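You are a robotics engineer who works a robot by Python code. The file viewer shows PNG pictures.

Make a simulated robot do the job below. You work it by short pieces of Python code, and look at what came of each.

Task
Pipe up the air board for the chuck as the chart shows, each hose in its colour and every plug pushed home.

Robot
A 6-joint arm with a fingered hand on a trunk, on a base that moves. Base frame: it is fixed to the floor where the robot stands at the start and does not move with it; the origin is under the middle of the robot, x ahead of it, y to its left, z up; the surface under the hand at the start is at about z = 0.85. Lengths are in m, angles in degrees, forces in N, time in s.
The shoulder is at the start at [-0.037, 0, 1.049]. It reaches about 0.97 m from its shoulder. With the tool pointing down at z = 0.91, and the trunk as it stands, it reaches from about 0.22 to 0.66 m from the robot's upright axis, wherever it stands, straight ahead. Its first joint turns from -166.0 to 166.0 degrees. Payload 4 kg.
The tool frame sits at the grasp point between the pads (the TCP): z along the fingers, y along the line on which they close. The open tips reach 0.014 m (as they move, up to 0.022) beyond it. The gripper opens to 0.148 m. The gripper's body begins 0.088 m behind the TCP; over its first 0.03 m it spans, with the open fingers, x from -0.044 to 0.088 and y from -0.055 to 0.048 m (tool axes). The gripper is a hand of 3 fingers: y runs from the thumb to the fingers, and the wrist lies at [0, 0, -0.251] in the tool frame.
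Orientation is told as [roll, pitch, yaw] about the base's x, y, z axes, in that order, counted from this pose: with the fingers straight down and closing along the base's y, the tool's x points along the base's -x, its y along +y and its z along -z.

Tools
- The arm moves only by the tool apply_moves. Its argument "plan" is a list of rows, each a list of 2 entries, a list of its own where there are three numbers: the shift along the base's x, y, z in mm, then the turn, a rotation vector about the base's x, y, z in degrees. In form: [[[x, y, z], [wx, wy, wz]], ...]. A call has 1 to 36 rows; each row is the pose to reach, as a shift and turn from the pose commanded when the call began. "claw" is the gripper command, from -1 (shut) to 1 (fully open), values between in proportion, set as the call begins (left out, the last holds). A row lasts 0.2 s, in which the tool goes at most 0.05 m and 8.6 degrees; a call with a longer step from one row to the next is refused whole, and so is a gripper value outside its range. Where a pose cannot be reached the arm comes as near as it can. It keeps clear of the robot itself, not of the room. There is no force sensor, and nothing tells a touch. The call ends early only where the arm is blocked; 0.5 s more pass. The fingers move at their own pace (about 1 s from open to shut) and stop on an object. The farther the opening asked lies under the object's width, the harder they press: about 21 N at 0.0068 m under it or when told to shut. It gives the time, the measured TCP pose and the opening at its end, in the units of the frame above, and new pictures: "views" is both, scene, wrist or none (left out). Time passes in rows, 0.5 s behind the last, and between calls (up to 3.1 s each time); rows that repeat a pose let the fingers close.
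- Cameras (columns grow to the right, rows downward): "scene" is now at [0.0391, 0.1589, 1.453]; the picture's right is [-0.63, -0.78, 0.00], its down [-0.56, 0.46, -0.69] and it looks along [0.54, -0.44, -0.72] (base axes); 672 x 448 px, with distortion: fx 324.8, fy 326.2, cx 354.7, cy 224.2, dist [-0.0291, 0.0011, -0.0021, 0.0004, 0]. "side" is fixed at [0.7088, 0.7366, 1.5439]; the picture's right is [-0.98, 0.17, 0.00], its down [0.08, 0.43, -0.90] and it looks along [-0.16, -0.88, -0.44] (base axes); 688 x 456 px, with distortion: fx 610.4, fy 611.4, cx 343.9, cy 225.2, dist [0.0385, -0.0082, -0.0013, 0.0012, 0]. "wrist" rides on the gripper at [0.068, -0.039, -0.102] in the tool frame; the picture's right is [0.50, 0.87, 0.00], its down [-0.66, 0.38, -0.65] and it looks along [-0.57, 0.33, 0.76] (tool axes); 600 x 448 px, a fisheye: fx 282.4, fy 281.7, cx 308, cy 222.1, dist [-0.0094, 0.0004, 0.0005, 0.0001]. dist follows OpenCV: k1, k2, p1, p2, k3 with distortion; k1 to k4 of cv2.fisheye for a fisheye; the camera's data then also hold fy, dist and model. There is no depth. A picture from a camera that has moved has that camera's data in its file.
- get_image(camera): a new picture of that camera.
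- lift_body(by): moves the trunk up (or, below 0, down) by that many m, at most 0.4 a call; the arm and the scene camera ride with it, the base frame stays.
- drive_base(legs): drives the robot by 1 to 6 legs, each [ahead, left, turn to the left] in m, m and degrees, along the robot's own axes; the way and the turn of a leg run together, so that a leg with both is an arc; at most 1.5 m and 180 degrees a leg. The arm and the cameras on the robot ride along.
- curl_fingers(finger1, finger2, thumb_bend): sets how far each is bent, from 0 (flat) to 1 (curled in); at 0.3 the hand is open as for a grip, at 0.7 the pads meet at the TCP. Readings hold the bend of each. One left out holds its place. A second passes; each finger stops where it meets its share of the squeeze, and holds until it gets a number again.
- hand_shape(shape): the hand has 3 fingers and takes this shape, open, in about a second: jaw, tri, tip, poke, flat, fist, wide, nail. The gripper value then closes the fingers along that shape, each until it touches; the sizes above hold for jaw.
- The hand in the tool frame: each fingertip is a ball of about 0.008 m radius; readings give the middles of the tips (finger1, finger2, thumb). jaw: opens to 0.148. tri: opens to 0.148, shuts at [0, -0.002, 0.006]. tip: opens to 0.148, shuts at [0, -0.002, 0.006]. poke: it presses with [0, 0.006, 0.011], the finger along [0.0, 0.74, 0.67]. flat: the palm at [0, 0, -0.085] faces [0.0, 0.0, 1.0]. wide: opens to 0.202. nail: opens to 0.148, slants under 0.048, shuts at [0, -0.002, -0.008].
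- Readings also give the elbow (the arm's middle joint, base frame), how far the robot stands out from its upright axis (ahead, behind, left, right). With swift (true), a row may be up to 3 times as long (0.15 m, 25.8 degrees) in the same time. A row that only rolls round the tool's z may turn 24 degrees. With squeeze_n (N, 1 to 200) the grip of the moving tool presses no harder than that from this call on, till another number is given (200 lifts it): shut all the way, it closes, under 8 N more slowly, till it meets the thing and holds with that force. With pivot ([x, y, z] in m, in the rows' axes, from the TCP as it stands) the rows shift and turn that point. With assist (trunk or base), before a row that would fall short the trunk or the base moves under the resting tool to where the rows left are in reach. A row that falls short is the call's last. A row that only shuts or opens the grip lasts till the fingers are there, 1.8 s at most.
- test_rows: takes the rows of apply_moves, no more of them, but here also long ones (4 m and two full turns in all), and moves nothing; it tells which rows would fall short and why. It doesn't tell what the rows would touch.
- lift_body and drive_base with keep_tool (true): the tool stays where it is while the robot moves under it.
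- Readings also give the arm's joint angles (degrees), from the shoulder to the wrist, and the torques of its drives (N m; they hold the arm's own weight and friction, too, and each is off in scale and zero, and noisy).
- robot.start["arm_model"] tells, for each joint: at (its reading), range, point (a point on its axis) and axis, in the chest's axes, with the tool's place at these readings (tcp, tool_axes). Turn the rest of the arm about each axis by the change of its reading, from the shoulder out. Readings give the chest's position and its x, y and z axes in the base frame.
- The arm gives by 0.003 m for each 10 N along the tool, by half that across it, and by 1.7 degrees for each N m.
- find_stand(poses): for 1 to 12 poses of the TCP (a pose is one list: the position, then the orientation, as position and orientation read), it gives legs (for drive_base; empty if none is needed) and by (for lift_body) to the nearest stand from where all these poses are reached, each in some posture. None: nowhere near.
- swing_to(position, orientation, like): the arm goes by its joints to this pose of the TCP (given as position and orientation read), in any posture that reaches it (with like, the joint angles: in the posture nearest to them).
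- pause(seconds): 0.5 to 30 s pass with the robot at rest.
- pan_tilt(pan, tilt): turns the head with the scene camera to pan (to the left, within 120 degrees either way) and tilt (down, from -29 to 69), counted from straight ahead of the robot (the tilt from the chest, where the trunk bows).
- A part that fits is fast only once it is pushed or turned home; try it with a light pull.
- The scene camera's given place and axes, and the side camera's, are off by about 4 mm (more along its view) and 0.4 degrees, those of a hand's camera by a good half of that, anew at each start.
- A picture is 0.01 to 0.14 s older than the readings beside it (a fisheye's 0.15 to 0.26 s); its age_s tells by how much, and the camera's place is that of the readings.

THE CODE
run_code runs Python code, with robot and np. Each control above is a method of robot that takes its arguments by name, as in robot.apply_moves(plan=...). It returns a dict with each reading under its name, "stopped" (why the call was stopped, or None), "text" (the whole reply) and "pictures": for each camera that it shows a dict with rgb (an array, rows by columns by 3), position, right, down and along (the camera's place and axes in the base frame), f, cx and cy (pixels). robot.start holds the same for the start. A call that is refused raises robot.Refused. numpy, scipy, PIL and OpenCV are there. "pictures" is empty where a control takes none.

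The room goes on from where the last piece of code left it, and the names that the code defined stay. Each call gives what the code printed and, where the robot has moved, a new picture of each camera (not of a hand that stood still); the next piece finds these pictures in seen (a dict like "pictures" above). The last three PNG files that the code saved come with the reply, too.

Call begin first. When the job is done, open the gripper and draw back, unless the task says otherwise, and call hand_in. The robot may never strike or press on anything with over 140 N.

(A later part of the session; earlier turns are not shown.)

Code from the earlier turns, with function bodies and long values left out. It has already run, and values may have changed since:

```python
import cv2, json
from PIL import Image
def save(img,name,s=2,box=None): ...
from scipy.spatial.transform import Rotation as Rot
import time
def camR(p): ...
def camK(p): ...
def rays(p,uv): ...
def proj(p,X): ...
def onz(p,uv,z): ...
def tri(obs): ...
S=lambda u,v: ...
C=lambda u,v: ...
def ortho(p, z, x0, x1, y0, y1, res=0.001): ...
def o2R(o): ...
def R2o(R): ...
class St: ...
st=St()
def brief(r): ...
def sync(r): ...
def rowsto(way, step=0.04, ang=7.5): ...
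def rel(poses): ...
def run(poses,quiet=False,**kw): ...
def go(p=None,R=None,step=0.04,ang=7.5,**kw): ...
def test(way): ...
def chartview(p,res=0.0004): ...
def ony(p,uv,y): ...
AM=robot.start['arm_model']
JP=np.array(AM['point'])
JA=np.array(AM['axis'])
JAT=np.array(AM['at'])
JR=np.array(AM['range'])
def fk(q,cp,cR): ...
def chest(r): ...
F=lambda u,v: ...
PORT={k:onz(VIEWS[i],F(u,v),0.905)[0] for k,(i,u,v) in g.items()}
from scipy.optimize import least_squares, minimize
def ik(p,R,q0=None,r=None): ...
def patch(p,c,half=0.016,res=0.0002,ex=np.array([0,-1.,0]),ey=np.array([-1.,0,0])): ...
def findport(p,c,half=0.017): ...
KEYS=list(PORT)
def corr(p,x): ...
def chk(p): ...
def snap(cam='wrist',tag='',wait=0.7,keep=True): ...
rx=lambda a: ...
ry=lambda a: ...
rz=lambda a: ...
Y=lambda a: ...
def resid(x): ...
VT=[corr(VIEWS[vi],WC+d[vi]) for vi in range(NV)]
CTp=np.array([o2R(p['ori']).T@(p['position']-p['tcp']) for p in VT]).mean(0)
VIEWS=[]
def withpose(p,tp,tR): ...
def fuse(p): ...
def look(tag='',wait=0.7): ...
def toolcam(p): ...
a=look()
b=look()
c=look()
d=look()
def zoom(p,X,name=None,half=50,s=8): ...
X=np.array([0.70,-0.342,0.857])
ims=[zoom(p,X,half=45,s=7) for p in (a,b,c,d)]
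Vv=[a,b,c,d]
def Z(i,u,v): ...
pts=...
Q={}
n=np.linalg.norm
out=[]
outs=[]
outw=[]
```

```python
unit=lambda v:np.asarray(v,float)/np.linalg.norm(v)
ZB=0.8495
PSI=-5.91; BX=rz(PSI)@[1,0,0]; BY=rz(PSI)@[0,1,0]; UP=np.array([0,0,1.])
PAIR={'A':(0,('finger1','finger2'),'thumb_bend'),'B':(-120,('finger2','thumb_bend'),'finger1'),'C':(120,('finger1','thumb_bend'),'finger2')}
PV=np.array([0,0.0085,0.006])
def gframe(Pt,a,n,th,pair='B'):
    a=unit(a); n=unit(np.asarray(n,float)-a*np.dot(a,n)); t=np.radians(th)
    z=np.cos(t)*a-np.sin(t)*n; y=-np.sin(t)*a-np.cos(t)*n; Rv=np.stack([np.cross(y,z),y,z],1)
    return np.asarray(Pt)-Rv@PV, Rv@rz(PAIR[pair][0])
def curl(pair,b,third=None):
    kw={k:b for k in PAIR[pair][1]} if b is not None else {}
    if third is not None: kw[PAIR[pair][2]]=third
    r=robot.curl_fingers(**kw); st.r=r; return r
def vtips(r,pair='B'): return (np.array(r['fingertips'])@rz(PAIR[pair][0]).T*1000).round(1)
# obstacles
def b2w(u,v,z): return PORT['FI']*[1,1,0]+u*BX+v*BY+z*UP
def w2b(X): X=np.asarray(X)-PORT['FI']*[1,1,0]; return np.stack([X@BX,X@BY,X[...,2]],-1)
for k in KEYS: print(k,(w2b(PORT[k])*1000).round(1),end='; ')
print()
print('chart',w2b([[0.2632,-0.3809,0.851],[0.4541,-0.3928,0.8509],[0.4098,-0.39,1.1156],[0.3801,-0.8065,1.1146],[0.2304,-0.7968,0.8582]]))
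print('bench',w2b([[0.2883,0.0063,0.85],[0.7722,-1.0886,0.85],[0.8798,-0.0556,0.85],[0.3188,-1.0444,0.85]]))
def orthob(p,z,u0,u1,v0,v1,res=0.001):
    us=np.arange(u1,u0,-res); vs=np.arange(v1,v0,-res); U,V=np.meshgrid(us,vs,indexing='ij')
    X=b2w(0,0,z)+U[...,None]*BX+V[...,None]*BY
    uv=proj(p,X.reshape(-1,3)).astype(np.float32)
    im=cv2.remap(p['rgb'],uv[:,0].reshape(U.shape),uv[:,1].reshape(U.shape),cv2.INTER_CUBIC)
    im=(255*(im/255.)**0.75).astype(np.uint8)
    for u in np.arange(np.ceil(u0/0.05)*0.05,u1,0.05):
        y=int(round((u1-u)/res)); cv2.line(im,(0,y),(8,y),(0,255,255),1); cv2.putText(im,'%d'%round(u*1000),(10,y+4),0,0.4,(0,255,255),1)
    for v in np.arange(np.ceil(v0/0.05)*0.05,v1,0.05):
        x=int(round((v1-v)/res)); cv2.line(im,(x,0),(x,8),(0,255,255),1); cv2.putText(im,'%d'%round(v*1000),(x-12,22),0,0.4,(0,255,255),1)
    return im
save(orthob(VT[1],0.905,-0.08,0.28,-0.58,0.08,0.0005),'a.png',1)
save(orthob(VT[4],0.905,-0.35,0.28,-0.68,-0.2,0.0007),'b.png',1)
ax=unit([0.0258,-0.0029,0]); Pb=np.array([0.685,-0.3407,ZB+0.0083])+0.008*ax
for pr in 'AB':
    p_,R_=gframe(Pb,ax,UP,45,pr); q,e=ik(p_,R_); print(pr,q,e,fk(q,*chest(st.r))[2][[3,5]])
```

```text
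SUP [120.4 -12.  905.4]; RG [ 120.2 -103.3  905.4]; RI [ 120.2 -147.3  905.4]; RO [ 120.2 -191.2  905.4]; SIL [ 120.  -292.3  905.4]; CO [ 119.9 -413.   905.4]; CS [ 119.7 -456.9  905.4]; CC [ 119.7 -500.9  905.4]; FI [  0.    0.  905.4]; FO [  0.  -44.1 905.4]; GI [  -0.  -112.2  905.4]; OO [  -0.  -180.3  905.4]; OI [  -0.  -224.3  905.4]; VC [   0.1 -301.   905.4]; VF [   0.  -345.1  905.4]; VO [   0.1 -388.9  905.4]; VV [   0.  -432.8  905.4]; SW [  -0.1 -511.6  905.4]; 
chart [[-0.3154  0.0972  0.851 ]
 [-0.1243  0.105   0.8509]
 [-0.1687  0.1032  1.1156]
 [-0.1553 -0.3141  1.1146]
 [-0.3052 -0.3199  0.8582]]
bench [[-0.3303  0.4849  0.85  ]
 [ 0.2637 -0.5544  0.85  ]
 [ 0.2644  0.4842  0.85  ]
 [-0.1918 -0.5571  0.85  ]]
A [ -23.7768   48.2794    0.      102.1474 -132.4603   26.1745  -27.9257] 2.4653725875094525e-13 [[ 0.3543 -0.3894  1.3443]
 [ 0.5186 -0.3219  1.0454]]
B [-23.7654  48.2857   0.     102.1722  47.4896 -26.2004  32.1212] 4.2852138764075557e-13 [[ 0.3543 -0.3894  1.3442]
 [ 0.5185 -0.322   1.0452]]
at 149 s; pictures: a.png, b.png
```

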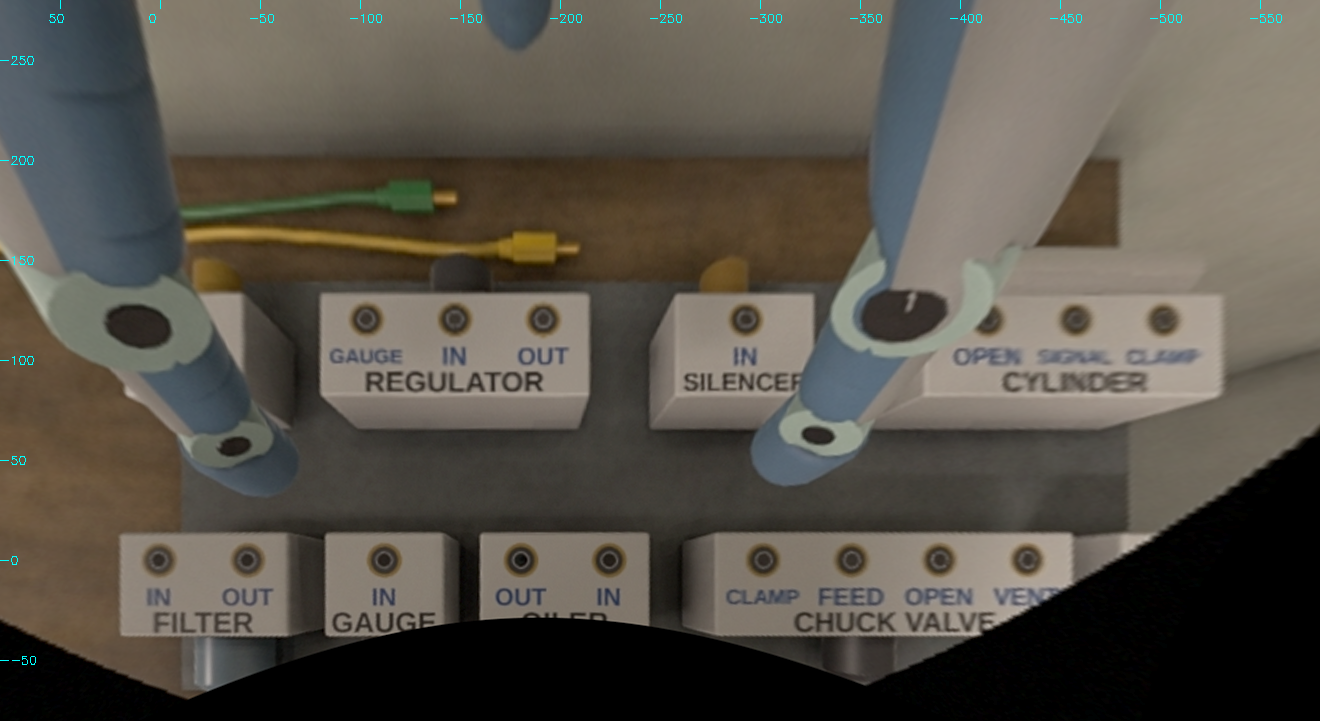

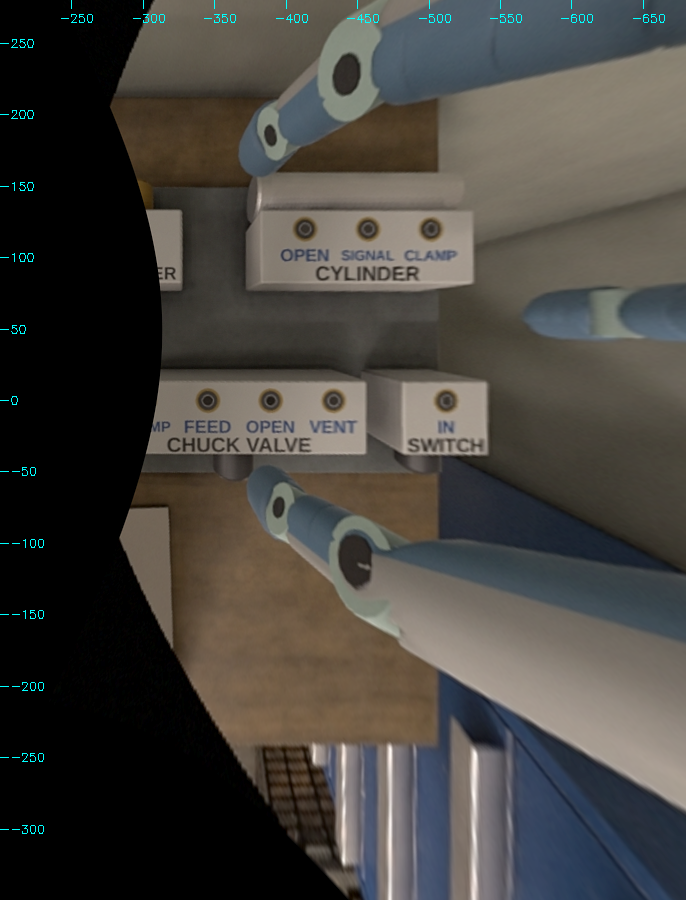

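```python
from scipy.spatial import cKDTree
def grid3(o,e1,e2,s=0.01):
    o,e1,e2=map(np.array,(o,e1,e2)); a,b=np.meshgrid(np.linspace(0,1,int(np.linalg.norm(e1)/s)+2),np.linspace(0,1,int(np.linalg.norm(e2)/s)+2))
    return (o+a[...,None]*e1+b[...,None]*e2).reshape(-1,3)
CH=np.vstack([grid3([-0.315,0.105,0.85],[0.153,0,0.268],[0,-0.425,0]),grid3([-0.315,0.105,0.853],[0.195,0,0],[0,-0.425,0]),grid3([-0.125,0.03,0.85],[-0.075,0,0.2],[0,-0.28,0])])
CHT=cKDTree(CH)
BLK=[(-0.037,0.013,-0.063,0.019),(-0.037,0.013,-0.141,-0.083),(-0.037,0.013,-0.243,-0.161),(-0.037,0.013,-0.456,-0.278),(-0.037,0.013,-0.54,-0.483),(0.083,0.133,-0.042,0.018),(0.083,0.133,-0.214,-0.08),(0.083,0.133,-0.327,-0.257),(0.083,0.162,-0.531,-0.384)]
BOX=[(np.array([u0,v0,0.85]),np.array([u1,v1,0.9054])) for u0,u1,v0,v1 in BLK]+[(np.array([-0.075,-0.555,0.85]),np.array([0.175,0.03,0.86])),(np.array([-0.068,-0.54,0.85]),np.array([-0.037,0.0,0.897])),(np.array([0.133,-0.33,0.85]),np.array([0.165,0.0,0.897]))]
def boxd(X,lo,hi):
    d=np.maximum(lo-X,X-hi); return np.linalg.norm(np.maximum(d,0),axis=1)+np.minimum(d.max(1),0)
def seg(a,b,r,n): return [np.r_[np.array(a)+(np.array(b)-np.array(a))*t,r] for t in np.linspace(0,1,n)]
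def fingerpts(b):
    # (rho,z) of base, knuckle, last joint, tip
    B=[0.3,0.5,0.6,0.7,0.82,1.0]
    tip=(np.interp(b,B,[0.082,0.046,0.027,0.0084,-0.012,-0.028]),np.interp(b,B,[0.006,0.006,0.006,0.006,-0.013,-0.039]))
    dj=(np.interp(b,B,[0.079,0.051,0.034,0.018,0.005,-0.009]),np.interp(b,B,[-0.012,-0.011,-0.010,-0.009,-0.021,-0.036]))
    kn=(np.interp(b,B,[0.066,0.06,0.054,0.043,0.034,0.025]),np.interp(b,B,[-0.044,-0.04,-0.038,-0.035,-0.035,-0.037]))
    return [(0.036,-0.085),kn,dj,tip]
def handsph(bends):
    S=[]
    for ang_,b in zip((30,150,-90),bends):
        d=np.array([np.cos(np.radians(ang_)),np.sin(np.radians(ang_)),0]); Pq=[d*r+[0,0,z] for r,z in fingerpts(b)]
        S+=seg(Pq[0],Pq[1],0.010,4)+seg(Pq[1],Pq[2],0.0088,4)+seg(Pq[2],Pq[3],0.008,3)
        S+=[np.r_[d*0.033+[0,0,-0.102],0.018]]
    S+=[[0,0,-0.118,0.036],[0,0,-0.15,0.03],[0,0,-0.18,0.035],[0.071,-0.041,-0.112,0.022],[0.05,-0.029,-0.12,0.015]]
    return np.array(S)
def armsph(pts,p,R):
    return np.array(seg(pts[1],pts[3],0.07,7)+[np.r_[pts[3],0.085]]+seg(pts[4],pts[5],0.055,8)+seg(pts[3],pts[4],0.06,3)+[np.r_[pts[5],0.062],np.r_[p+R@[0,0,-0.205],0.042]])
PLUGGED={}
def clear(S):
    X=w2b(S[:,:3]); r=S[:,3]
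    out={'chart':(CHT.query(X)[0]-r).min(),'wall':(0.264-X[:,0]-r).min(),'blocks':min((boxd(X,lo,hi)-r).min() for lo,hi in BOX),'bench':(boxd(X,np.array([-0.33,-0.555,0.8]),np.array([0.27,1.5,ZB]))-r).min()}
    if PLUGGED: out['plugs']=min((boxd(X,w2b(PORT[k]),w2b(PORT[k])+[0,0,0.032])-0.007-r).min() for k in PLUGGED)
    return out
def standchest(u,v,head=PSI,r=None):
    r=r or st.r; cp,cR=chest(r); x,y,h=r['robot x, y, heading']; D=rz(head-h)
    return b2w(u,v,0)+D@(cp-[x,y,0]),D@cR
IDX=[0,1,3,4,5,6]
JAu=JA/np.maximum(np.linalg.norm(JA,axis=1),1e-9)[:,None]
SK=[np.array([[0,-k[2],k[1]],[k[2],0,-k[0]],[-k[1],k[0],0]]) for k in JAu]
TCP0=np.array(AM['tcp']);TAX=np.array(AM['tool_axes']).T
def fkj(q,cp,cR):
    R=cR.copy();t=cp.copy();pts=[];axs=[]
    for i in range(7):
        pts.append(R@JP[i]+t); axs.append(R@JAu[i])
        if i==2: continue
        an=np.radians(q[i]-JAT[i]); Ri=np.eye(3)+np.sin(an)*SK[i]+(1-np.cos(an))*SK[i]@SK[i]
        t=R@(JP[i]-Ri@JP[i])+t; R=R@Ri
    return R@TCP0+t,R@TAX,np.array(pts),np.array(axs)
def ikf(p,R,q0,ch,it=40):
    q=np.array(q0,float)
    for _ in range(it):
        pp,RR,pts,axs=fkj(q,*ch); e=np.r_[p-pp,0.25*cv2.Rodrigues(R@RR.T)[0].ravel()]
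        if np.linalg.norm(e)<2e-5: break
        J=np.vstack([np.cross(axs,pp-pts).T,0.25*axs.T])[:,IDX]
        dq=np.degrees(np.linalg.solve(J.T@J+1e-6*np.eye(6),J.T@e)); dq*=min(1,15/np.abs(dq).max()); q[IDX]+=dq
    return q,np.linalg.norm(e),pts
def check(way,bends=(0.6,0.6,0.6),ch=None,q0=None,start=None,show=True):
    ch=ch or chest(st.r); q=np.array(st.r['joint angles'] if q0 is None else q0,float)
    sp,sR=st.p,st.R
    if start is not None: st.p,st.R=start
    poses=rowsto(way,0.03,6); st.p,st.R=sp,sR
    H=handsph(bends); ca={};chd={};Qs=[];emax=0
    for p,R in poses:
        q,e,pts=ikf(p,R,q,ch); Qs.append(q); emax=max(emax,e)
        for k,v in clear(armsph(pts,p,R)).items(): ca[k]=min(ca.get(k,9),v)
        for k,v in clear(np.c_[H[:,:3]@R.T+p,H[:,3]]).items(): chd[k]=min(chd.get(k,9),v)
    Qs=np.array(Qs); marg=np.minimum(Qs-JR[:,0],JR[:,1]-Qs)[:,IDX].min(0)
    res=dict(q=Qs[-1],e=emax,marg=marg,j6=np.abs(Qs[:,5]).min(),arm=ca,hand=chd,jump=np.abs(np.diff(Qs,axis=0)).max() if len(Qs)>1 else 0)
    if show: print('end',Qs[-1].round(0),'e %.4f'%emax,'marg',marg.round(0),'min|J6| %.0f jump %.0f'%(res['j6'],res['jump']),'arm',{k:round(v*1000) for k,v in ca.items() if v<0.08},'hand',{k:round(v*1000) for k,v in chd.items() if v<0.04})
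    return res
print(w2b(np.r_[st.r['robot x, y, heading'][:2],0]),w2b(Pb))
p_,R_=gframe(Pb,ax,UP,45,'B'); pd,Rd=gframe(Pb+[0,0,0.15],ax,UP,90,'B')
for v in [0.1,0.2,0.35,0.45,0.55]:
    ch=standchest(-0.505,v); q0,e,_=ikf(pd,Rd,[0,35,0,80,0,60,40],ch)
    print(v,end=' '); check([(p_+[0,0,0.1],R_),(p_,R_)],ch=ch,q0=q0,start=(pd,Rd),bends=(1,0.62,0.62))
```

```text
[-0.5084 -0.0259  0.    ] [0.108  0.1805 0.8578]
0.1 end [ -10.   45.    0.  111. -161.   27.  230.] e 0.0000 marg [153.  73.  33.   3.  59. -58.] min|J6| 9 jump 73 arm {'chart': 42} hand {'bench': -2}
0.2 end [  2.  44.   0. 113.  -2. -28.  61.] e 0.0000 marg [162.  74.  32. 152.  60. 103.] min|J6| 5 jump 22 arm {'chart': 49} hand {'bench': -2}
0.35 end [  20.   47.    0.  107.  145.   27. -100.] e 0.0000 marg [144.  71.  38.  19.  56.  72.] min|J6| 13 jump 43 arm {'chart': 58} hand {'bench': -2}
0.45 end [ 30.  50.   0.  97. 121.  26. -83.] e 0.0000 marg [133.  68.  47.  43.  50.  89.] min|J6| 21 jump 26 arm {'chart': 60} hand {'bench': -2}
0.55 end [ 39. 124.   0. -59.  30.  73.  24.] e 0.0000 marg [125.  -6. -63. 134.  16. 141.] min|J6| 73 jump 18 arm {'chart': 60, 'bench': -44} hand {'bench': -2}
at 149 s; pictures: none, as the robot has not moved
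```

```python
def drive(u,v,head=PSI,**kw):
    x,y,h=st.r['robot x, y, heading']; d=rz(-h)@(b2w(u,v,0)-[x,y,0])
    off=(st.p-np.array(st.r['position']))
    r=robot.drive_base(legs=[[float(d[0]),float(d[1]),float(head-h) if abs(head-h)>2 else 0.0]],**kw)
    if r['stopped']: print(r['text'])
    r=robot.pause(seconds=0.6); sync(r)
    print('base',w2b(np.r_[r['robot x, y, heading'][:2],0])[:2],r['robot x, y, heading'][2],'tcp',w2b(st.p),r['joint angles']); return r
curl('B',0.58,0.45)
drive(-0.505,0.12)
p_,R_=gframe(Pb,ax,UP,70,'B')
check([(p_+[0,0,0.1],R_),(p_,R_)],bends=(0.45,0.62,0.62))
go(p_+[0,0,0.1],R_); go(p_+[0,0,0.03],R_); a=look()
print(vtips(st.r))
# plug model
def plugpts(o,a,n,roll=0):
    a=unit(a); n=unit(n-a*np.dot(a,n)); s=np.cross(a,n)
    ang=np.radians(np.arange(6)*60+roll); hexv=0.0075*(np.cos(ang)[:,None]*s+np.sin(ang)[:,None]*n)
    an=np.radians(np.arange(24)*15); cir=np.cos(an)[:,None]*s+np.sin(an)*1.0*np.ones(1)[:,None].T.T if False else np.cos(an)[:,None]*s+np.sin(an)[:,None]*n
    body=np.vstack([o+hexv,o-0.026*a+hexv]); stem=np.vstack([o+0.003*cir,o+0.0145*a+0.003*cir,o+0.0155*a+0.002*cir]); cone=np.vstack([o-0.026*a+0.005*cir,o-0.036*a+0.004*cir])
    return body,stem,cone
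def drawplug(im,tr,p,o,a,n,roll=0,col=(0,255,0)):
    u0,v0,s=tr
    for part in plugpts(o,a,n,roll):
        uv=(proj(p,part)-[u0,v0]+.5)*s-.5
        cv2.polylines(im,[cv2.convexHull(np.round(uv*4).astype(np.int32))],True,col,1,cv2.LINE_AA,2)
    return im
O1=np.array([0.7108,-0.3436,ZB+0.0065])
im,tr=zoom(a,Pb,half=70,s=6); drawplug(im,tr,a,O1,ax,UP); Image.fromarray(im).save('a.png')
```

```text
base [-0.5054  0.119 ] -4.9 tcp [-0.0401  0.403   1.0007] [-30.8, 32.4, 0.0, 89.1, -3.8, 53.7, 33.3]
end [ -6.  45.   0.  92. -10.  17.  76.] e 0.0000 marg [136.  73.  52. 154.  64.  96.] min|J6| 17 jump 5 arm {} hand {'bench': -1}
t 154.9 pos [0.6987, -0.3442, 0.9677] ori [9.8, 17.4, -155.0] open 0.0603 J [-5.7, 35.0, 0.0, 92.4, -5.4, 27.2, 71.4] stop None
   err mm [-0.1 -1.9  1.4] deg 0.52
t 155.7 pos [0.6982, -0.3435, 0.8981] ori [10.3, 17.4, -154.9] open 0.0603 J [-5.8, 42.0, 0.0, 93.1, -8.7, 19.4, 74.7] stop None
   err mm [-0.6 -1.2  1.8] deg 0.18
[[ -0.6 -53.7   5.7]
 [ 28.   15.8   6.6]
 [-28.2  16.4   5.2]]
at 156 s; pictures: scene, wrist, side, a.png
```

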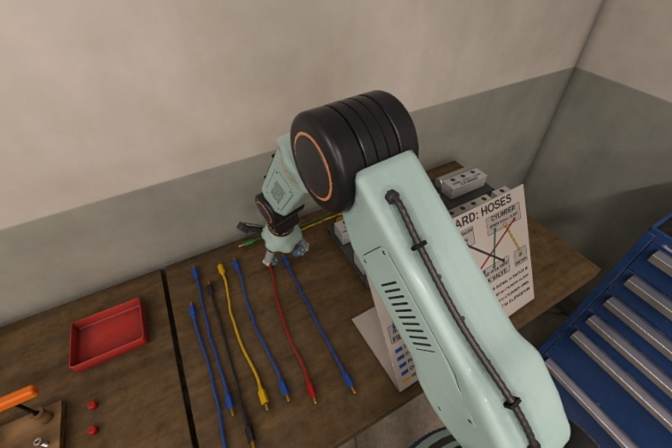

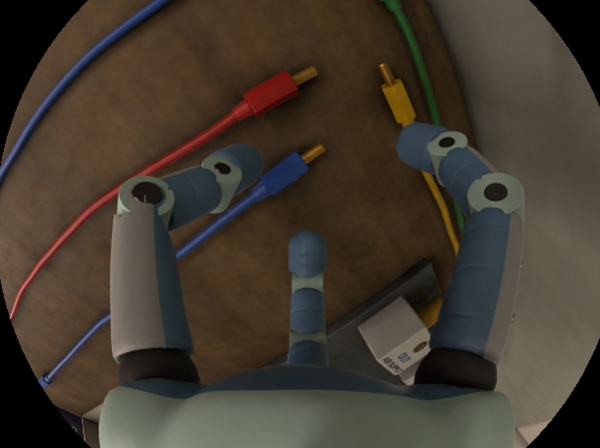

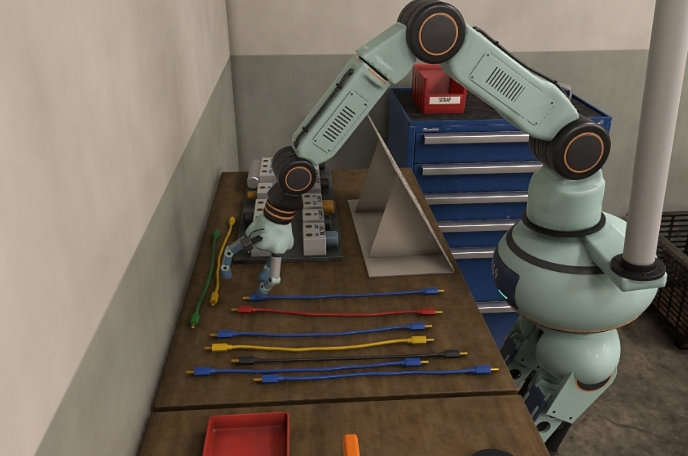

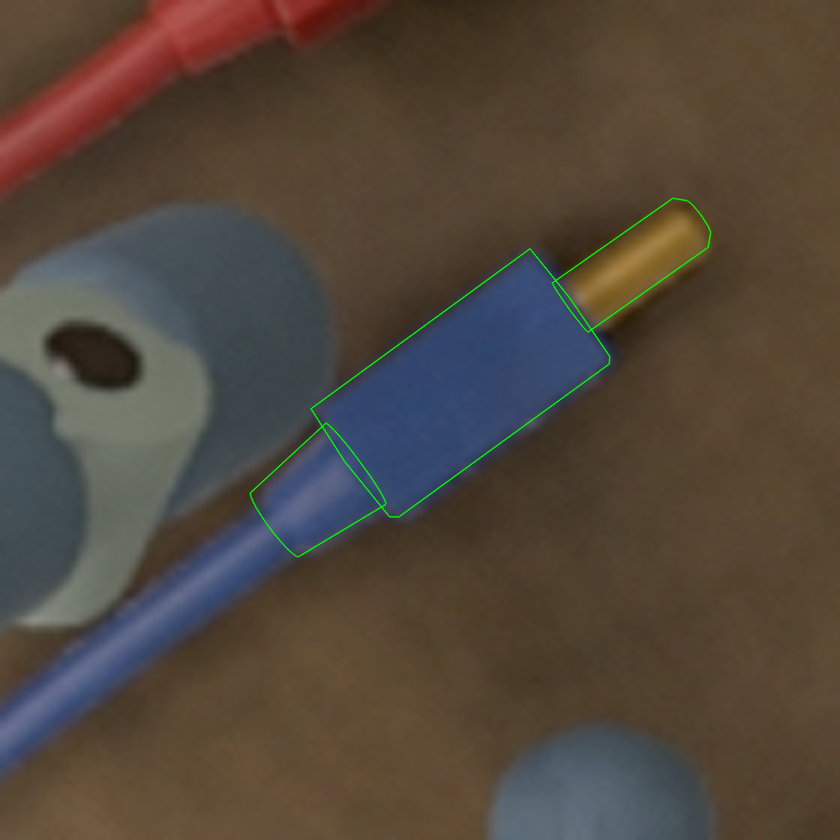

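```python
def tipsw(p): return p['tips']@p['tR'].T+p['tp']
def goto(p,R,n=2,tol=0.0006,**kw):
    # move so that the measured pose becomes p,R
    for i in range(n+1):
        v=look(wait=0.5); VIEWS.pop()
        dp=p-v['tp']; dR=R@v['tR'].T
        if i==n or (np.linalg.norm(dp)<tol and Rot.from_matrix(dR).magnitude()<0.004): break
        go(st.p+dp,dR@st.R,quiet=True,**kw)
    VIEWS.append(v); return v
curl('B',0.615)
goto(p_+[0,0,0.012],R_,n=1,step=0.01)
a=goto(p_+[0,0,0.0008],R_,n=1,step=0.005)
print('tips z above bench',(tipsw(a)[:,2]-ZB)*1000,'err',(a['tp']-p_)*1000,st.r['joint torques'])
i1,tr=zoom(a,Pb,half=70,s=5); drawplug(i1,tr,a,O1,ax,UP)
r=curl('B',0.72); print(r['text'])
b=look(); print(vtips(st.r),st.r['bend'],st.r['joint torques'])
i2,tr=zoom(b,Pb,half=70,s=5); drawplug(i2,tr,b,O1,ax,UP)
Image.fromarray(np.hstack([i1,i2])).save('a.png')
```

```text
tips z above bench [33.6856 10.4591 10.6399] err [0.9387 0.8259 3.8342] [0.05, -16.8, 0.1, -2.9, -0.21, 0.01, -0.25]
clock: 162.5
position: [0.7005, -0.3416, 0.8707]
orientation: [10.7, 17.1, -154.8]
opening: 0.0396
shape: fingers
bend: [0.45, 0.63, 0.72]
fingertips: [[0.0468, 0.0263, 0.0057], [-0.0118, 0.0149, 0.0091], [-0.0004, -0.0014, 0.0028]]
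joint angles: [-6.0, 45.4, 0.0, 92.1, -11.4, 17.3, 77.5]
joint torques: [0.92, -17.66, 0.03, -3.13, -0.23, 0.02, -0.25]
elbow: [0.3787, -0.3359, 1.3587]
trunk travel left (down, up): [-0.3, 0.017]
robot x, y, heading: [0.0765, -0.3396, -4.9]
stands out: [0.688, 0.26, 0.361, 0.26]
chest position: [0.0309, -0.3367, 1.1556]
chest axes: [[0.9911, -0.089, -0.0986], [0.0894, 0.996, -0.0001], [0.0982, -0.0087, 0.9951]]
head pan, tilt: [-30.0, 45.1]
[[ -0.6 -53.7   5.7]
 [ 18.2   3.5   8.2]
 [ -3.    1.7   0.7]] [0.45, 0.64, 0.69] [-0.49, -18.49, 0.13, -3.68, -0.08, -0.32, -0.19]
at 163 s; pictures: scene, wrist, side, a.png
```

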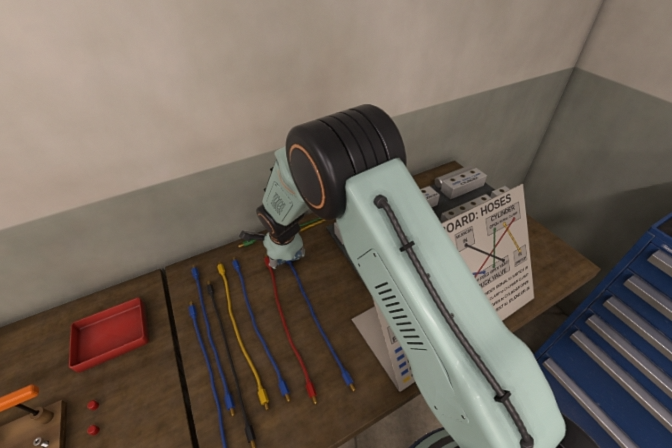

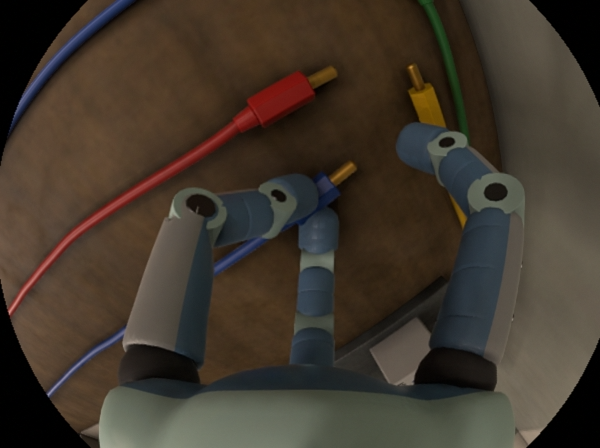

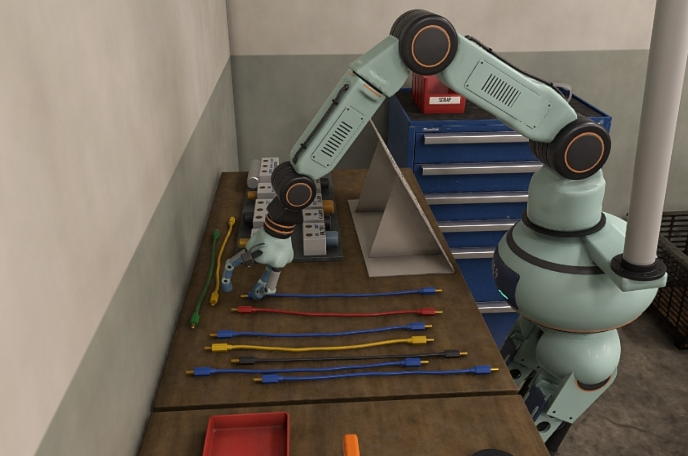

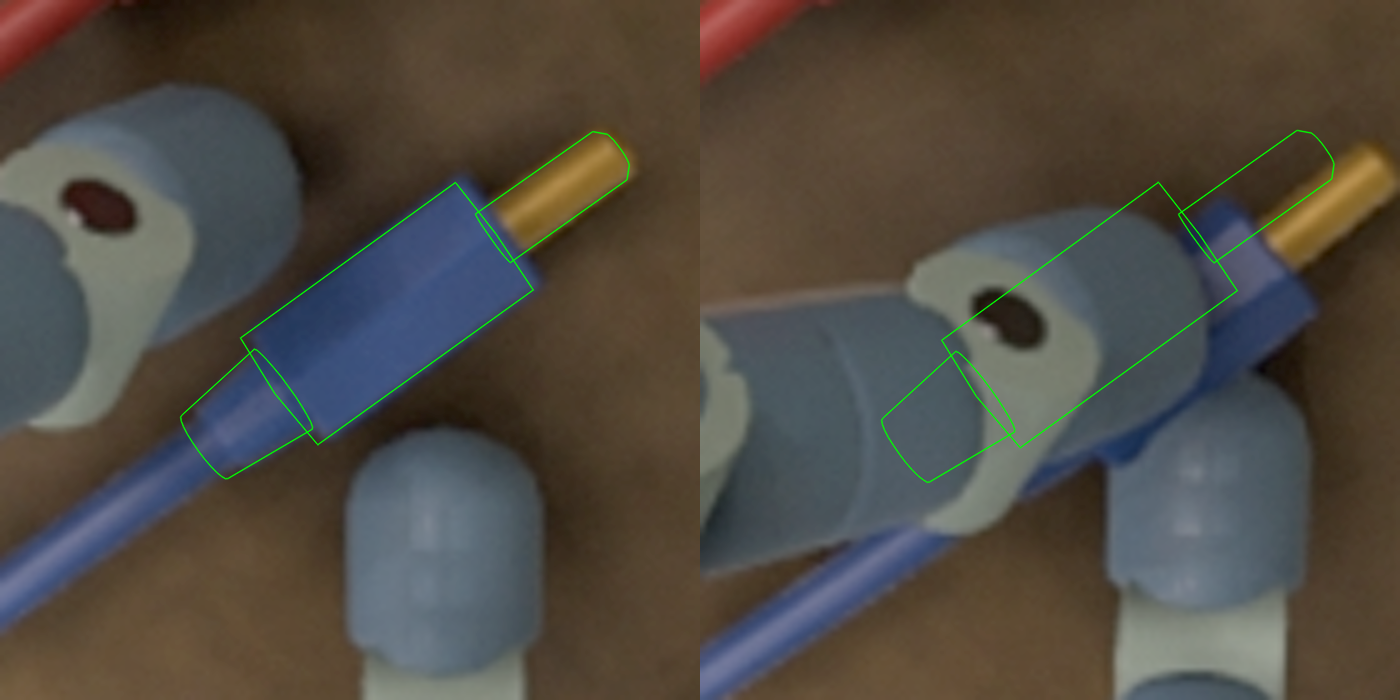

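```python
curl('B',0.60)
go(st.p+[0,0,0.02],step=0.01,quiet=True)
go(st.p-0.045*BY,quiet=True)
a=look(); print((tipsw(a)[:,2]-ZB)*1000)
z0=st.p[2]
go(st.p-[0,0,0.012],step=0.005,quiet=True)
for i in range(10):
    go(st.p-[0,0,0.001],quiet=True); a=look(wait=0.5); VIEWS.pop()
    print('cmd %.1f meas %.1f'%(st.p[2]*1000,a['tp'][2]*1000),((tipsw(a)[1:,2]-ZB)*1000).round(1),st.r['joint torques'][1],st.r['joint torques'][3],vtips(st.r)[1:].tolist())
    if i==6: save(zoom(a,a['tp'],half=70,s=5)[0],'a.png',1)
go(st.p+[0,0,0.03],step=0.01,quiet=True)
```

```text
[50.0465 27.2165 26.9862]
cmd 872.3 meas 873.9 [14.3 14.1] -21.96 -4.63 [[23.2, 13.3, 6.0], [-22.4, 12.8, 6.3]]
cmd 871.3 meas 872.3 [12.7 12.5] -21.95 -4.74 [[23.2, 13.3, 6.0], [-22.4, 12.8, 6.3]]
cmd 870.3 meas 870.7 [11.2 10.9] -22.02 -4.72 [[23.2, 13.3, 6.0], [-22.4, 12.8, 6.3]]
cmd 869.3 meas 870.3 [10.7 10.4] -21.75 -4.75 [[23.2, 13.3, 6.0], [-22.4, 12.8, 6.3]]
cmd 868.3 meas 870.4 [10.8 10.6] -21.02 -3.89 [[23.2, 13.3, 6.0], [-22.4, 12.8, 6.3]]
cmd 867.3 meas 869.7 [ 9.6 10. ] -18.88 -3.4 [[23.5, 13.1, 6.5], [-22.4, 12.8, 6.3]]
cmd 866.3 meas 869.8 [ 9.2 10. ] -17.58 -2.36 [[22.7, 14.6, 6.5], [-22.8, 13.1, 6.3]]
cmd 865.3 meas 870.7 [10.   9.9] -16.11 -2.41 [[21.8, 16.6, 5.9], [-22.3, 13.6, 7.2]]
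cmd 864.3 meas 869.6 [ 9.9 11. ] -14.78 -1.45 [[22.4, 13.6, 5.9], [-20.9, 11.7, 5.5]]
cmd 863.3 meas 868.7 [10.  10.7] -16.15 -1.87 [[22.7, 13.5, 5.1], [-18.6, 11.0, 5.0]]
at 179 s; pictures: scene, wrist, side, a.png
```

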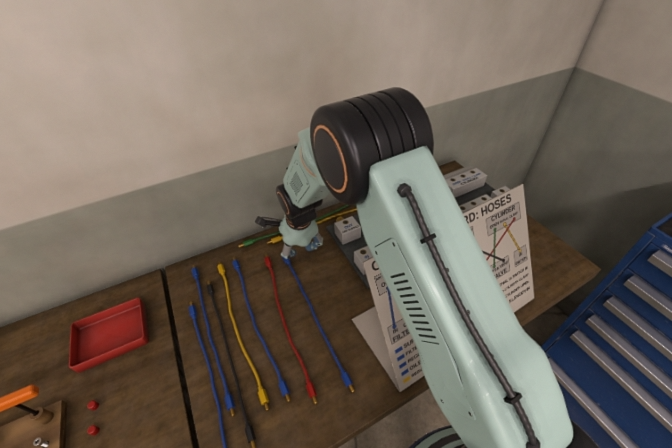

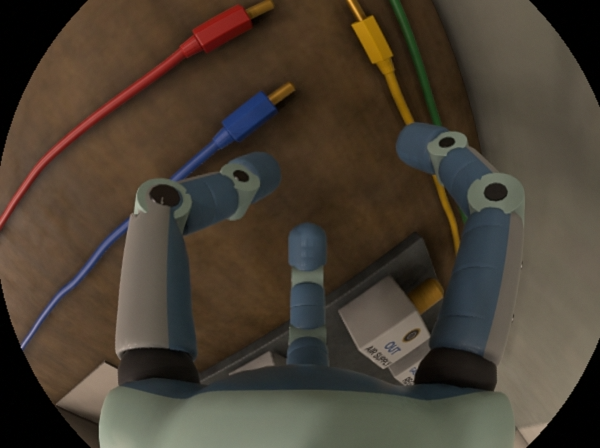

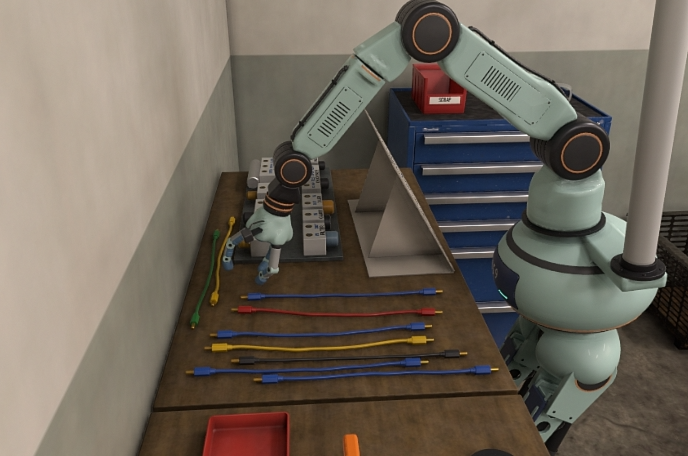

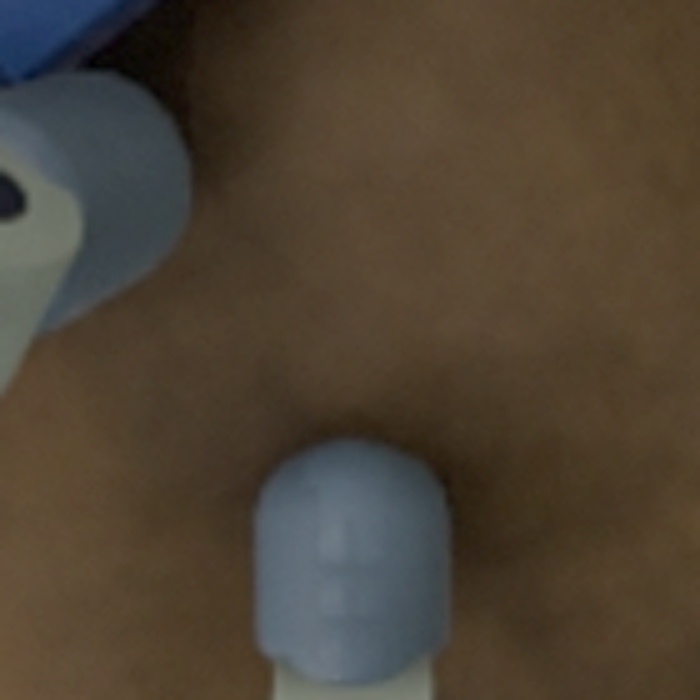

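```python
def probe(n=14,dz=0.001,thr=1.2,verbose=False):
    T=[];
    for i in range(n):
        go(st.p-[0,0,dz],quiet=True); st.r=robot.pause(seconds=0.5); T.append(st.r['joint torques'][1])
        if i>=2 and T[-1]-np.median(T[1:-1] if i>2 else T[:-1])>thr: break
    a=look(wait=0.5); VIEWS.pop(); print('probe',np.round(T,1),'tips',((tipsw(a)-ZB)[:,2]*1000).round(1)); return a
Pq=Pb-0.06*BY-0.04*BX
curl('B',0.63,0.6)
for th in [90,80]:
    p_,R_=gframe(Pq,ax,UP,th,'B')
    curl('B',0.63,0.1 if th==90 else 0.45)
    go(p_+[0,0,0.03],R_,quiet=True); goto(p_+[0,0,0.006],R_,n=1,step=0.01); probe(); go(st.p+[0,0,0.03],quiet=True)
# roll the other way: third finger low side impossible; look at the fingertip shapes instead
r=curl('B',0.64,0.64); a=look()
save(zoom(a,a['tp'],half=70,s=6)[0],'a.png',1)
```

```text
probe [-22.9 -22.9 -23.1 -23.  -21.6] tips [22.5  9.5  9.4]
probe [-21.5 -21.7 -21.6 -20.3] tips [20.7  9.1  8.9]
at 202 s; pictures: scene, wrist, side, a.png
```

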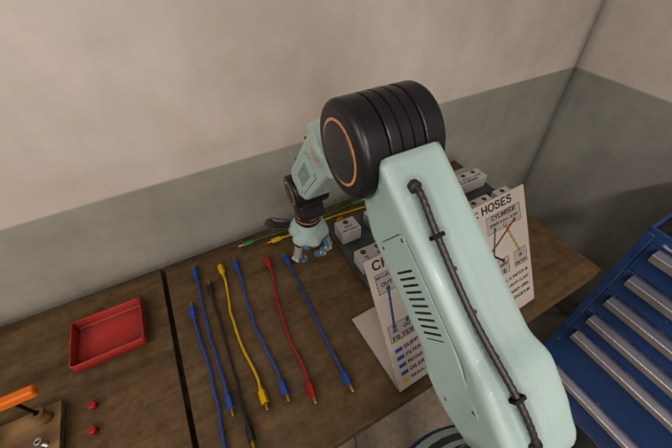

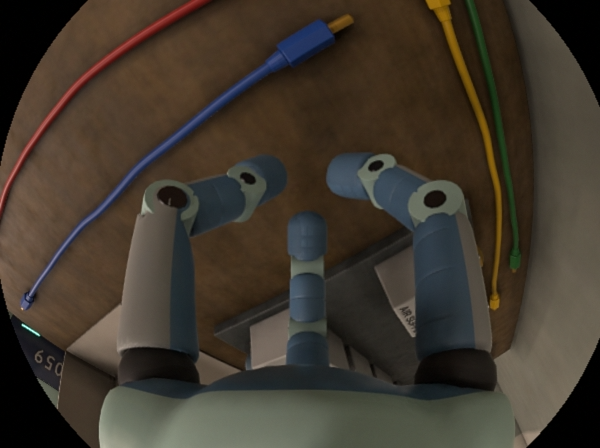

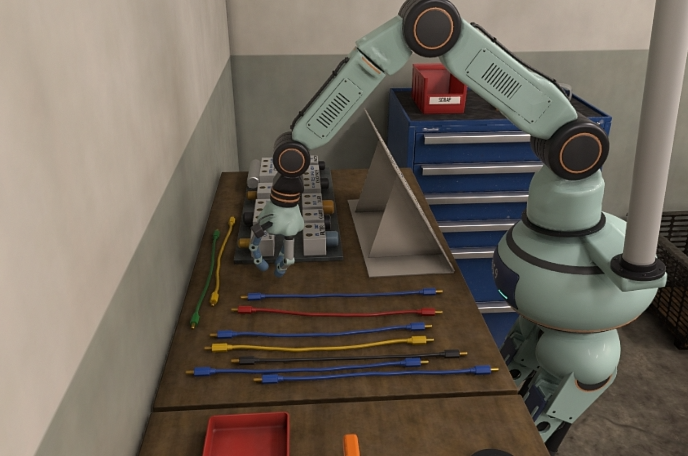

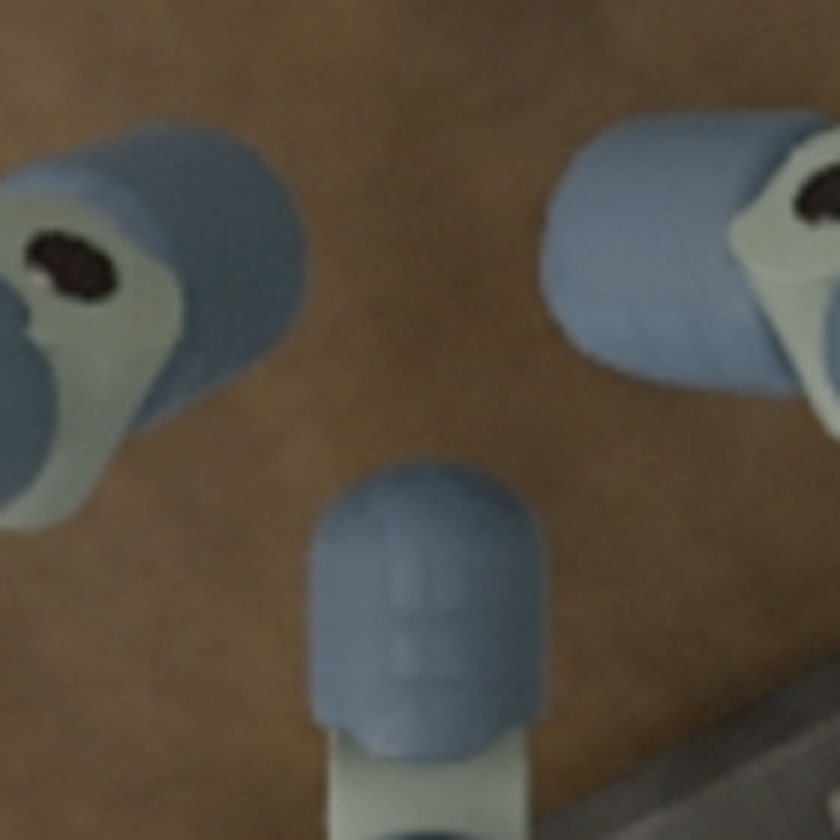

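```python
def colmap(rgb,col):
    f=cv2.GaussianBlur(rgb.astype(np.float32),(0,0),0.5); R_,G_,B_=f[...,0],f[...,1],f[...,2]; s=f.sum(2)+25
    if col=='blue': L=((B_-G_)/s-0.095)/0.06
    if col=='red': L=((R_-G_)/s-0.21)/0.12
    if col=='green': L=((G_-np.maximum(R_,B_))/s-0.04)/0.07
    if col=='yellow': L=np.minimum(((G_-B_)/s-0.17)/0.08,(R_-70)/25)
    if col=='black': L=np.minimum((0.07-(R_-B_)/s)/0.05,np.minimum(((R_-B_)/s+0.03)/0.03,(230-s)/40))
    if col=='brass': L=np.minimum(np.minimum(((G_-B_)/s-0.115)/0.05,((R_-G_)/s)/0.03),(0.22-(R_-G_)/s)/0.04)
    return np.clip(L,-1,1)
def fingermask(p,shape,tr,grow=0.0012):
    u0,v0,s=tr; M=np.zeros(shape,np.uint8); pc=toolcam(p)
    for ang_,tip in zip((30,150,-90),p['tips']):
        d=np.array([np.cos(np.radians(ang_)),np.sin(np.radians(ang_)),0]); rho=tip@d
        b=np.interp(-rho,[-0.082,-0.046,-0.027,-0.0084,0.012,0.028],[0.3,0.5,0.6,0.7,0.82,1.0])
        Pq=[d*r+[0,0,z] for r,z in fingerpts(b)]; dl=tip-Pq[3]; Pq=[Pq[0],Pq[1]+0.5*dl,Pq[2]+0.85*dl,tip]
        for c in seg(Pq[0],Pq[1],0.011,8)+seg(Pq[1],Pq[2],0.0095,8)+seg(Pq[2],Pq[3],0.0092,6):
            uv=(proj(pc,c[:3])[0]-[u0,v0]+.5)*s-.5; rad=(c[3]+grow)/np.linalg.norm(c[:3]-CTp)*285*s
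            cv2.circle(M,(int(uv[0]),int(uv[1])),int(rad),1,-1)
    return M
class Fit:
    def __init__(s,p,X,col,half=60,sc=4,wstem=1.0,mask=True):
        s.p=p; uv=proj(p,X)[0]; u0,v0=int(round(uv[0]))-half,int(round(uv[1]))-half; s.tr=(u0,v0,sc)
        def crop(L): return cv2.resize(cv2.copyMakeBorder(L,400,400,400,400,cv2.BORDER_CONSTANT)[v0+400:v0+400+2*half,u0+400:u0+400+2*half],None,fx=sc,fy=sc,interpolation=cv2.INTER_LINEAR)
        s.Lb=crop(colmap(p['rgb'],col)); s.Ls=crop(colmap(p['rgb'],'brass'))*wstem
        s.M=fingermask(p,s.Lb.shape,s.tr) if mask else np.zeros(s.Lb.shape,np.uint8)
        s.Lb[s.M>0]=0; s.Ls[s.M>0]=0
    def score(s,o,a,n,roll=0):
        u0,v0,sc=s.tr; Ms=[]
        parts=plugpts(o,a,n,roll); uvs=(proj(s.p,np.vstack(parts))-[u0,v0]+.5)*sc-.5; i=0
        mb=np.zeros(s.Lb.shape,np.uint8); ms=mb.copy()
        for part,m in zip(parts,(mb,ms,mb)):
            h=cv2.convexHull(np.round(uvs[i:i+len(part)]*16).astype(np.int32)); i+=len(part); cv2.fillConvexPoly(m,h,255,cv2.LINE_AA,4)
        front=np.dot(s.p['position']-o,a)>0
        if front: mb=cv2.subtract(mb,ms)
        else: ms=cv2.subtract(ms,mb)
        return (float((mb*s.Lb).sum())+float((ms*s.Ls).sum()))/255/sc/sc
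def nm(f,x0,steps,it=400):
    x0=np.array(x0,float); steps=np.array(steps,float)
    for k in range(2):
        r=minimize(lambda y:f(x0+y*steps),np.zeros(len(x0)),method='Nelder-Mead',options=dict(initial_simplex=np.vstack([np.zeros(len(x0)),np.eye(len(x0))]),maxfev=it,xatol=0.02,fatol=0.05))
        x0=x0+r.x*steps; steps=steps*0.5
    return x0,-r.fun
def azv(az,el=0): return np.array([np.cos(np.radians(az))*np.cos(np.radians(el)),np.sin(np.radians(az))*np.cos(np.radians(el)),np.sin(np.radians(el))])
def fitlying(views,o,a,col,z=ZB+0.0068,show='a.png',free=False):
    o=np.array([o[0],o[1],z]); a=unit(a); c=o-0.013*a
    Fs=[Fit(p,c,col,wstem=0.0 if col!='yellow' else 0.5) for p in views]
    def pose(x): aa=azv(x[2],x[4] if free else 0); return np.array([x[0],x[1],x[3] if free else z])+0.013*aa,aa
    x0=[c[0],c[1],np.degrees(np.arctan2(a[1],a[0]))]+([z,np.degrees(np.arcsin(a[2]))] if free else [])
    x,sc_=nm(lambda x:-sum(f.score(*pose(x),UP) for f in Fs),x0,[0.004,0.004,8]+([0.003,6] if free else []))
    o,a=pose(x); ims=[]
    for p in views:
        im,tr=zoom(p,o-0.013*a,half=60,s=4); ims.append(drawplug(im,tr,p,o,a,UP))
    if show: Image.fromarray(np.hstack(ims)).save(show)
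    print('plug o',o,'b',(w2b(o)*1000).round(1),'az %.1f el %.1f score %.0f'%(np.degrees(np.arctan2(a[1],a[0])),np.degrees(np.arcsin(a[2])),sc_)); return o,a
curl('B',0.60,0.45)
p_,R_=gframe(Pb+0.004*ax,ax,UP,80,'B')
go(p_+[0,0,0.03],R_,quiet=True); a=look()
t0=time.time(); O1,ax=fitlying([a],O1+[0.004,-0.002,0],ax,'blue'); print(time.time()-t0)
Pb=O1-0.019*ax; Pb[2]=ZB+0.0092
p_,R_=gframe(Pb,ax,UP,80,'B')
curl('B',0.62)
goto(p_+[0,0,0.008],R_,n=1,step=0.01); go(st.p-[0,0,0.0075],step=0.004,quiet=True); a=look()
print('tips z above bench',(tipsw(a)[:,2]-ZB)*1000,'err',(a['tp']-p_)*1000,st.r['joint torques'])
ims=[zoom(a,Pb,half=60,s=4)[0]]
for b_ in (0.655,0.675):
    r=curl('B',b_); b=look(); print(vtips(st.r).tolist(),st.r['bend'],st.r['joint torques'],(tipsw(b)[:,2]-ZB)*1000); ims.append(zoom(b,Pb,half=60,s=4)[0])
Image.fromarray(np.hstack(ims)).save('b.png')
```

```text
plug o [ 0.7153 -0.3467  0.8563] b [130.8 177.7 856.3] az -4.9 el 0.0 score 1030
0.6664707660675049
tips z above bench [20.8315  9.3959 10.1809] err [0.4404 1.5696 0.5711] [-0.05, -22.9, 0.08, -5.08, -0.03, -0.18, -0.29]
[[-0.5, -53.1, 5.5], [13.2, 7.1, 6.3], [-14.6, 8.8, 6.4]] [0.45, 0.66, 0.65] [-0.15, -23.0, 0.11, -4.91, 0.02, -0.16, -0.3] [20.6274  9.5139  9.1528]
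[[-0.5, -53.1, 5.5], [7.1, 9.1, 4.7], [-17.7, 10.0, 3.4]] [0.45, 0.69, 0.62] [-0.3, -23.24, 0.15, -5.06, -0.04, -0.13, -0.25] [20.3932 10.5195 11.6586]
at 213 s; pictures: scene, wrist, side, a.png, b.png
```

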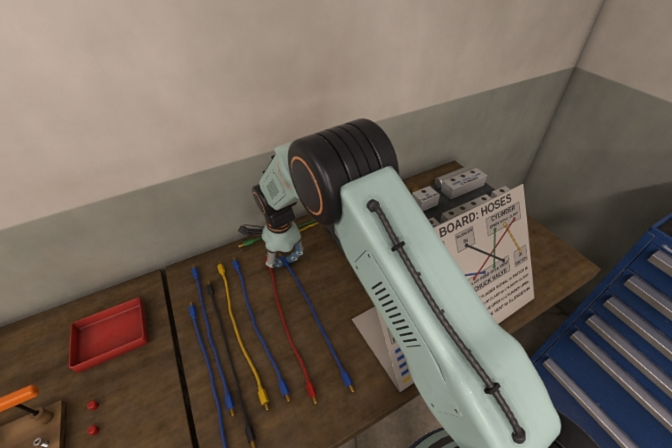

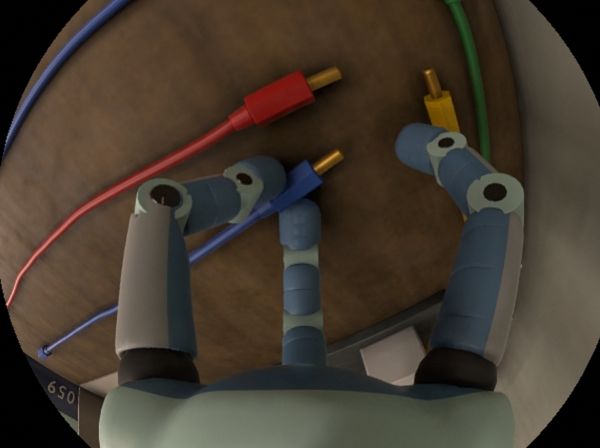

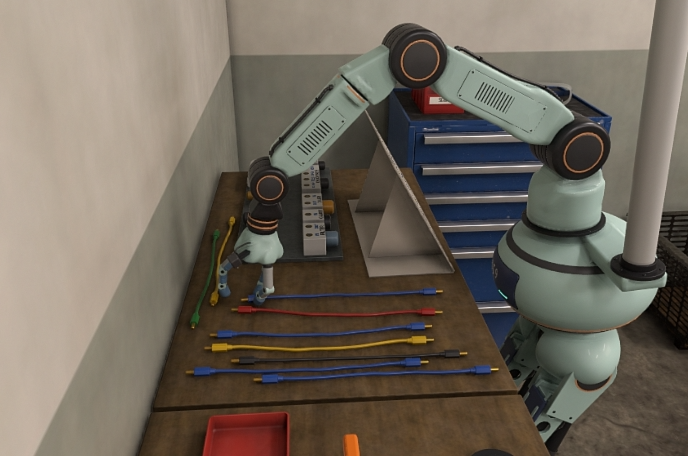

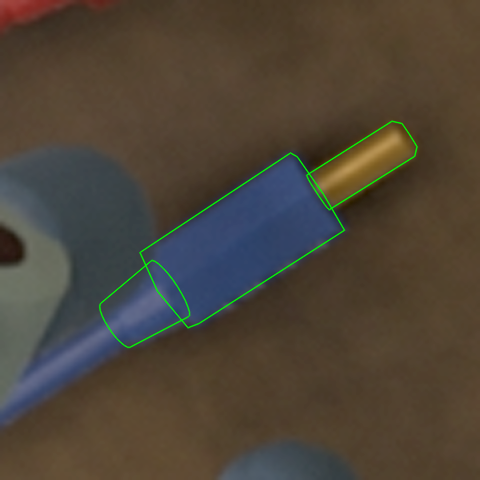

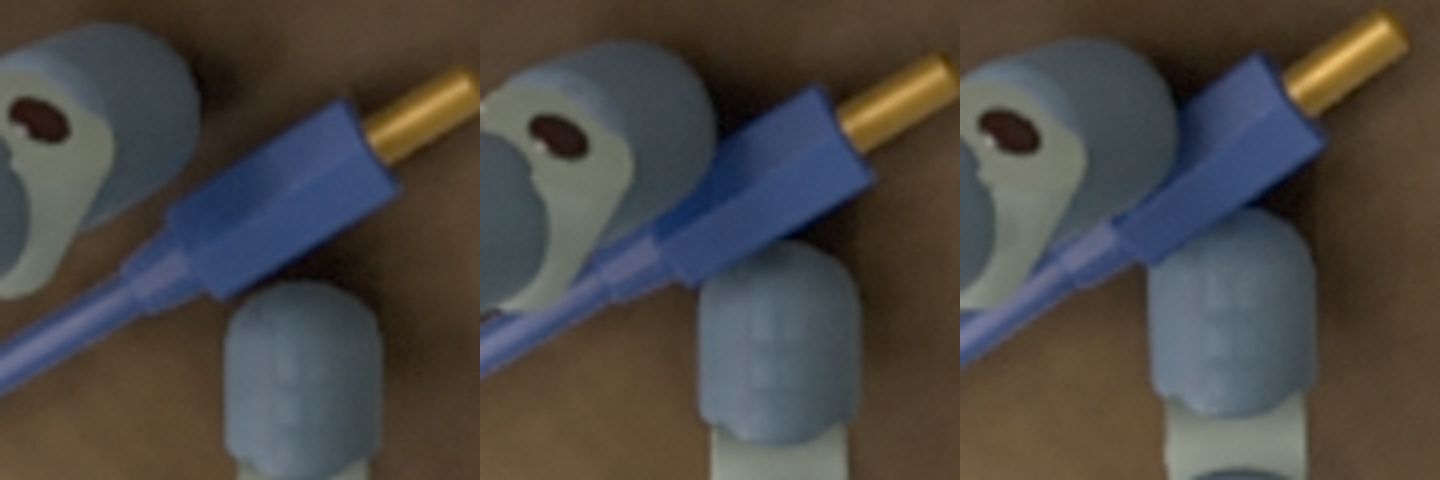

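```python
def zt(p,half=60,s=4,X=None): 
    X=p['tp']+p['tR']@[0,0,0.012] if X is None else X
    return zoom(p,X,half=half,s=s)[0]
ims=[]
for dz in (0.02,0.04,0.08):
    go(st.p+[0,0,dz],step=0.01,quiet=True); b=look(); print(vtips(st.r).tolist(),st.r['bend']); ims.append(zt(b))
Image.fromarray(np.hstack(ims)).save('a.png')
s_=robot.get_image(camera='side')['pictures']['side']; save(s_['rgb'],'b.png',4,(190,170,470,330))
```

```text
[[-0.5, -53.1, 5.5], [7.1, 9.1, 4.7], [-17.7, 10.0, 3.4]] [0.45, 0.69, 0.62]
[[-0.5, -53.1, 5.5], [11.6, 6.2, 5.8], [-14.3, 7.3, 1.8]] [0.45, 0.67, 0.63]
[[-0.5, -53.1, 5.5], [11.6, 6.2, 5.8], [-14.3, 7.3, 1.8]] [0.45, 0.67, 0.63]
at 219 s; pictures: scene, wrist, side, a.png, b.png
```

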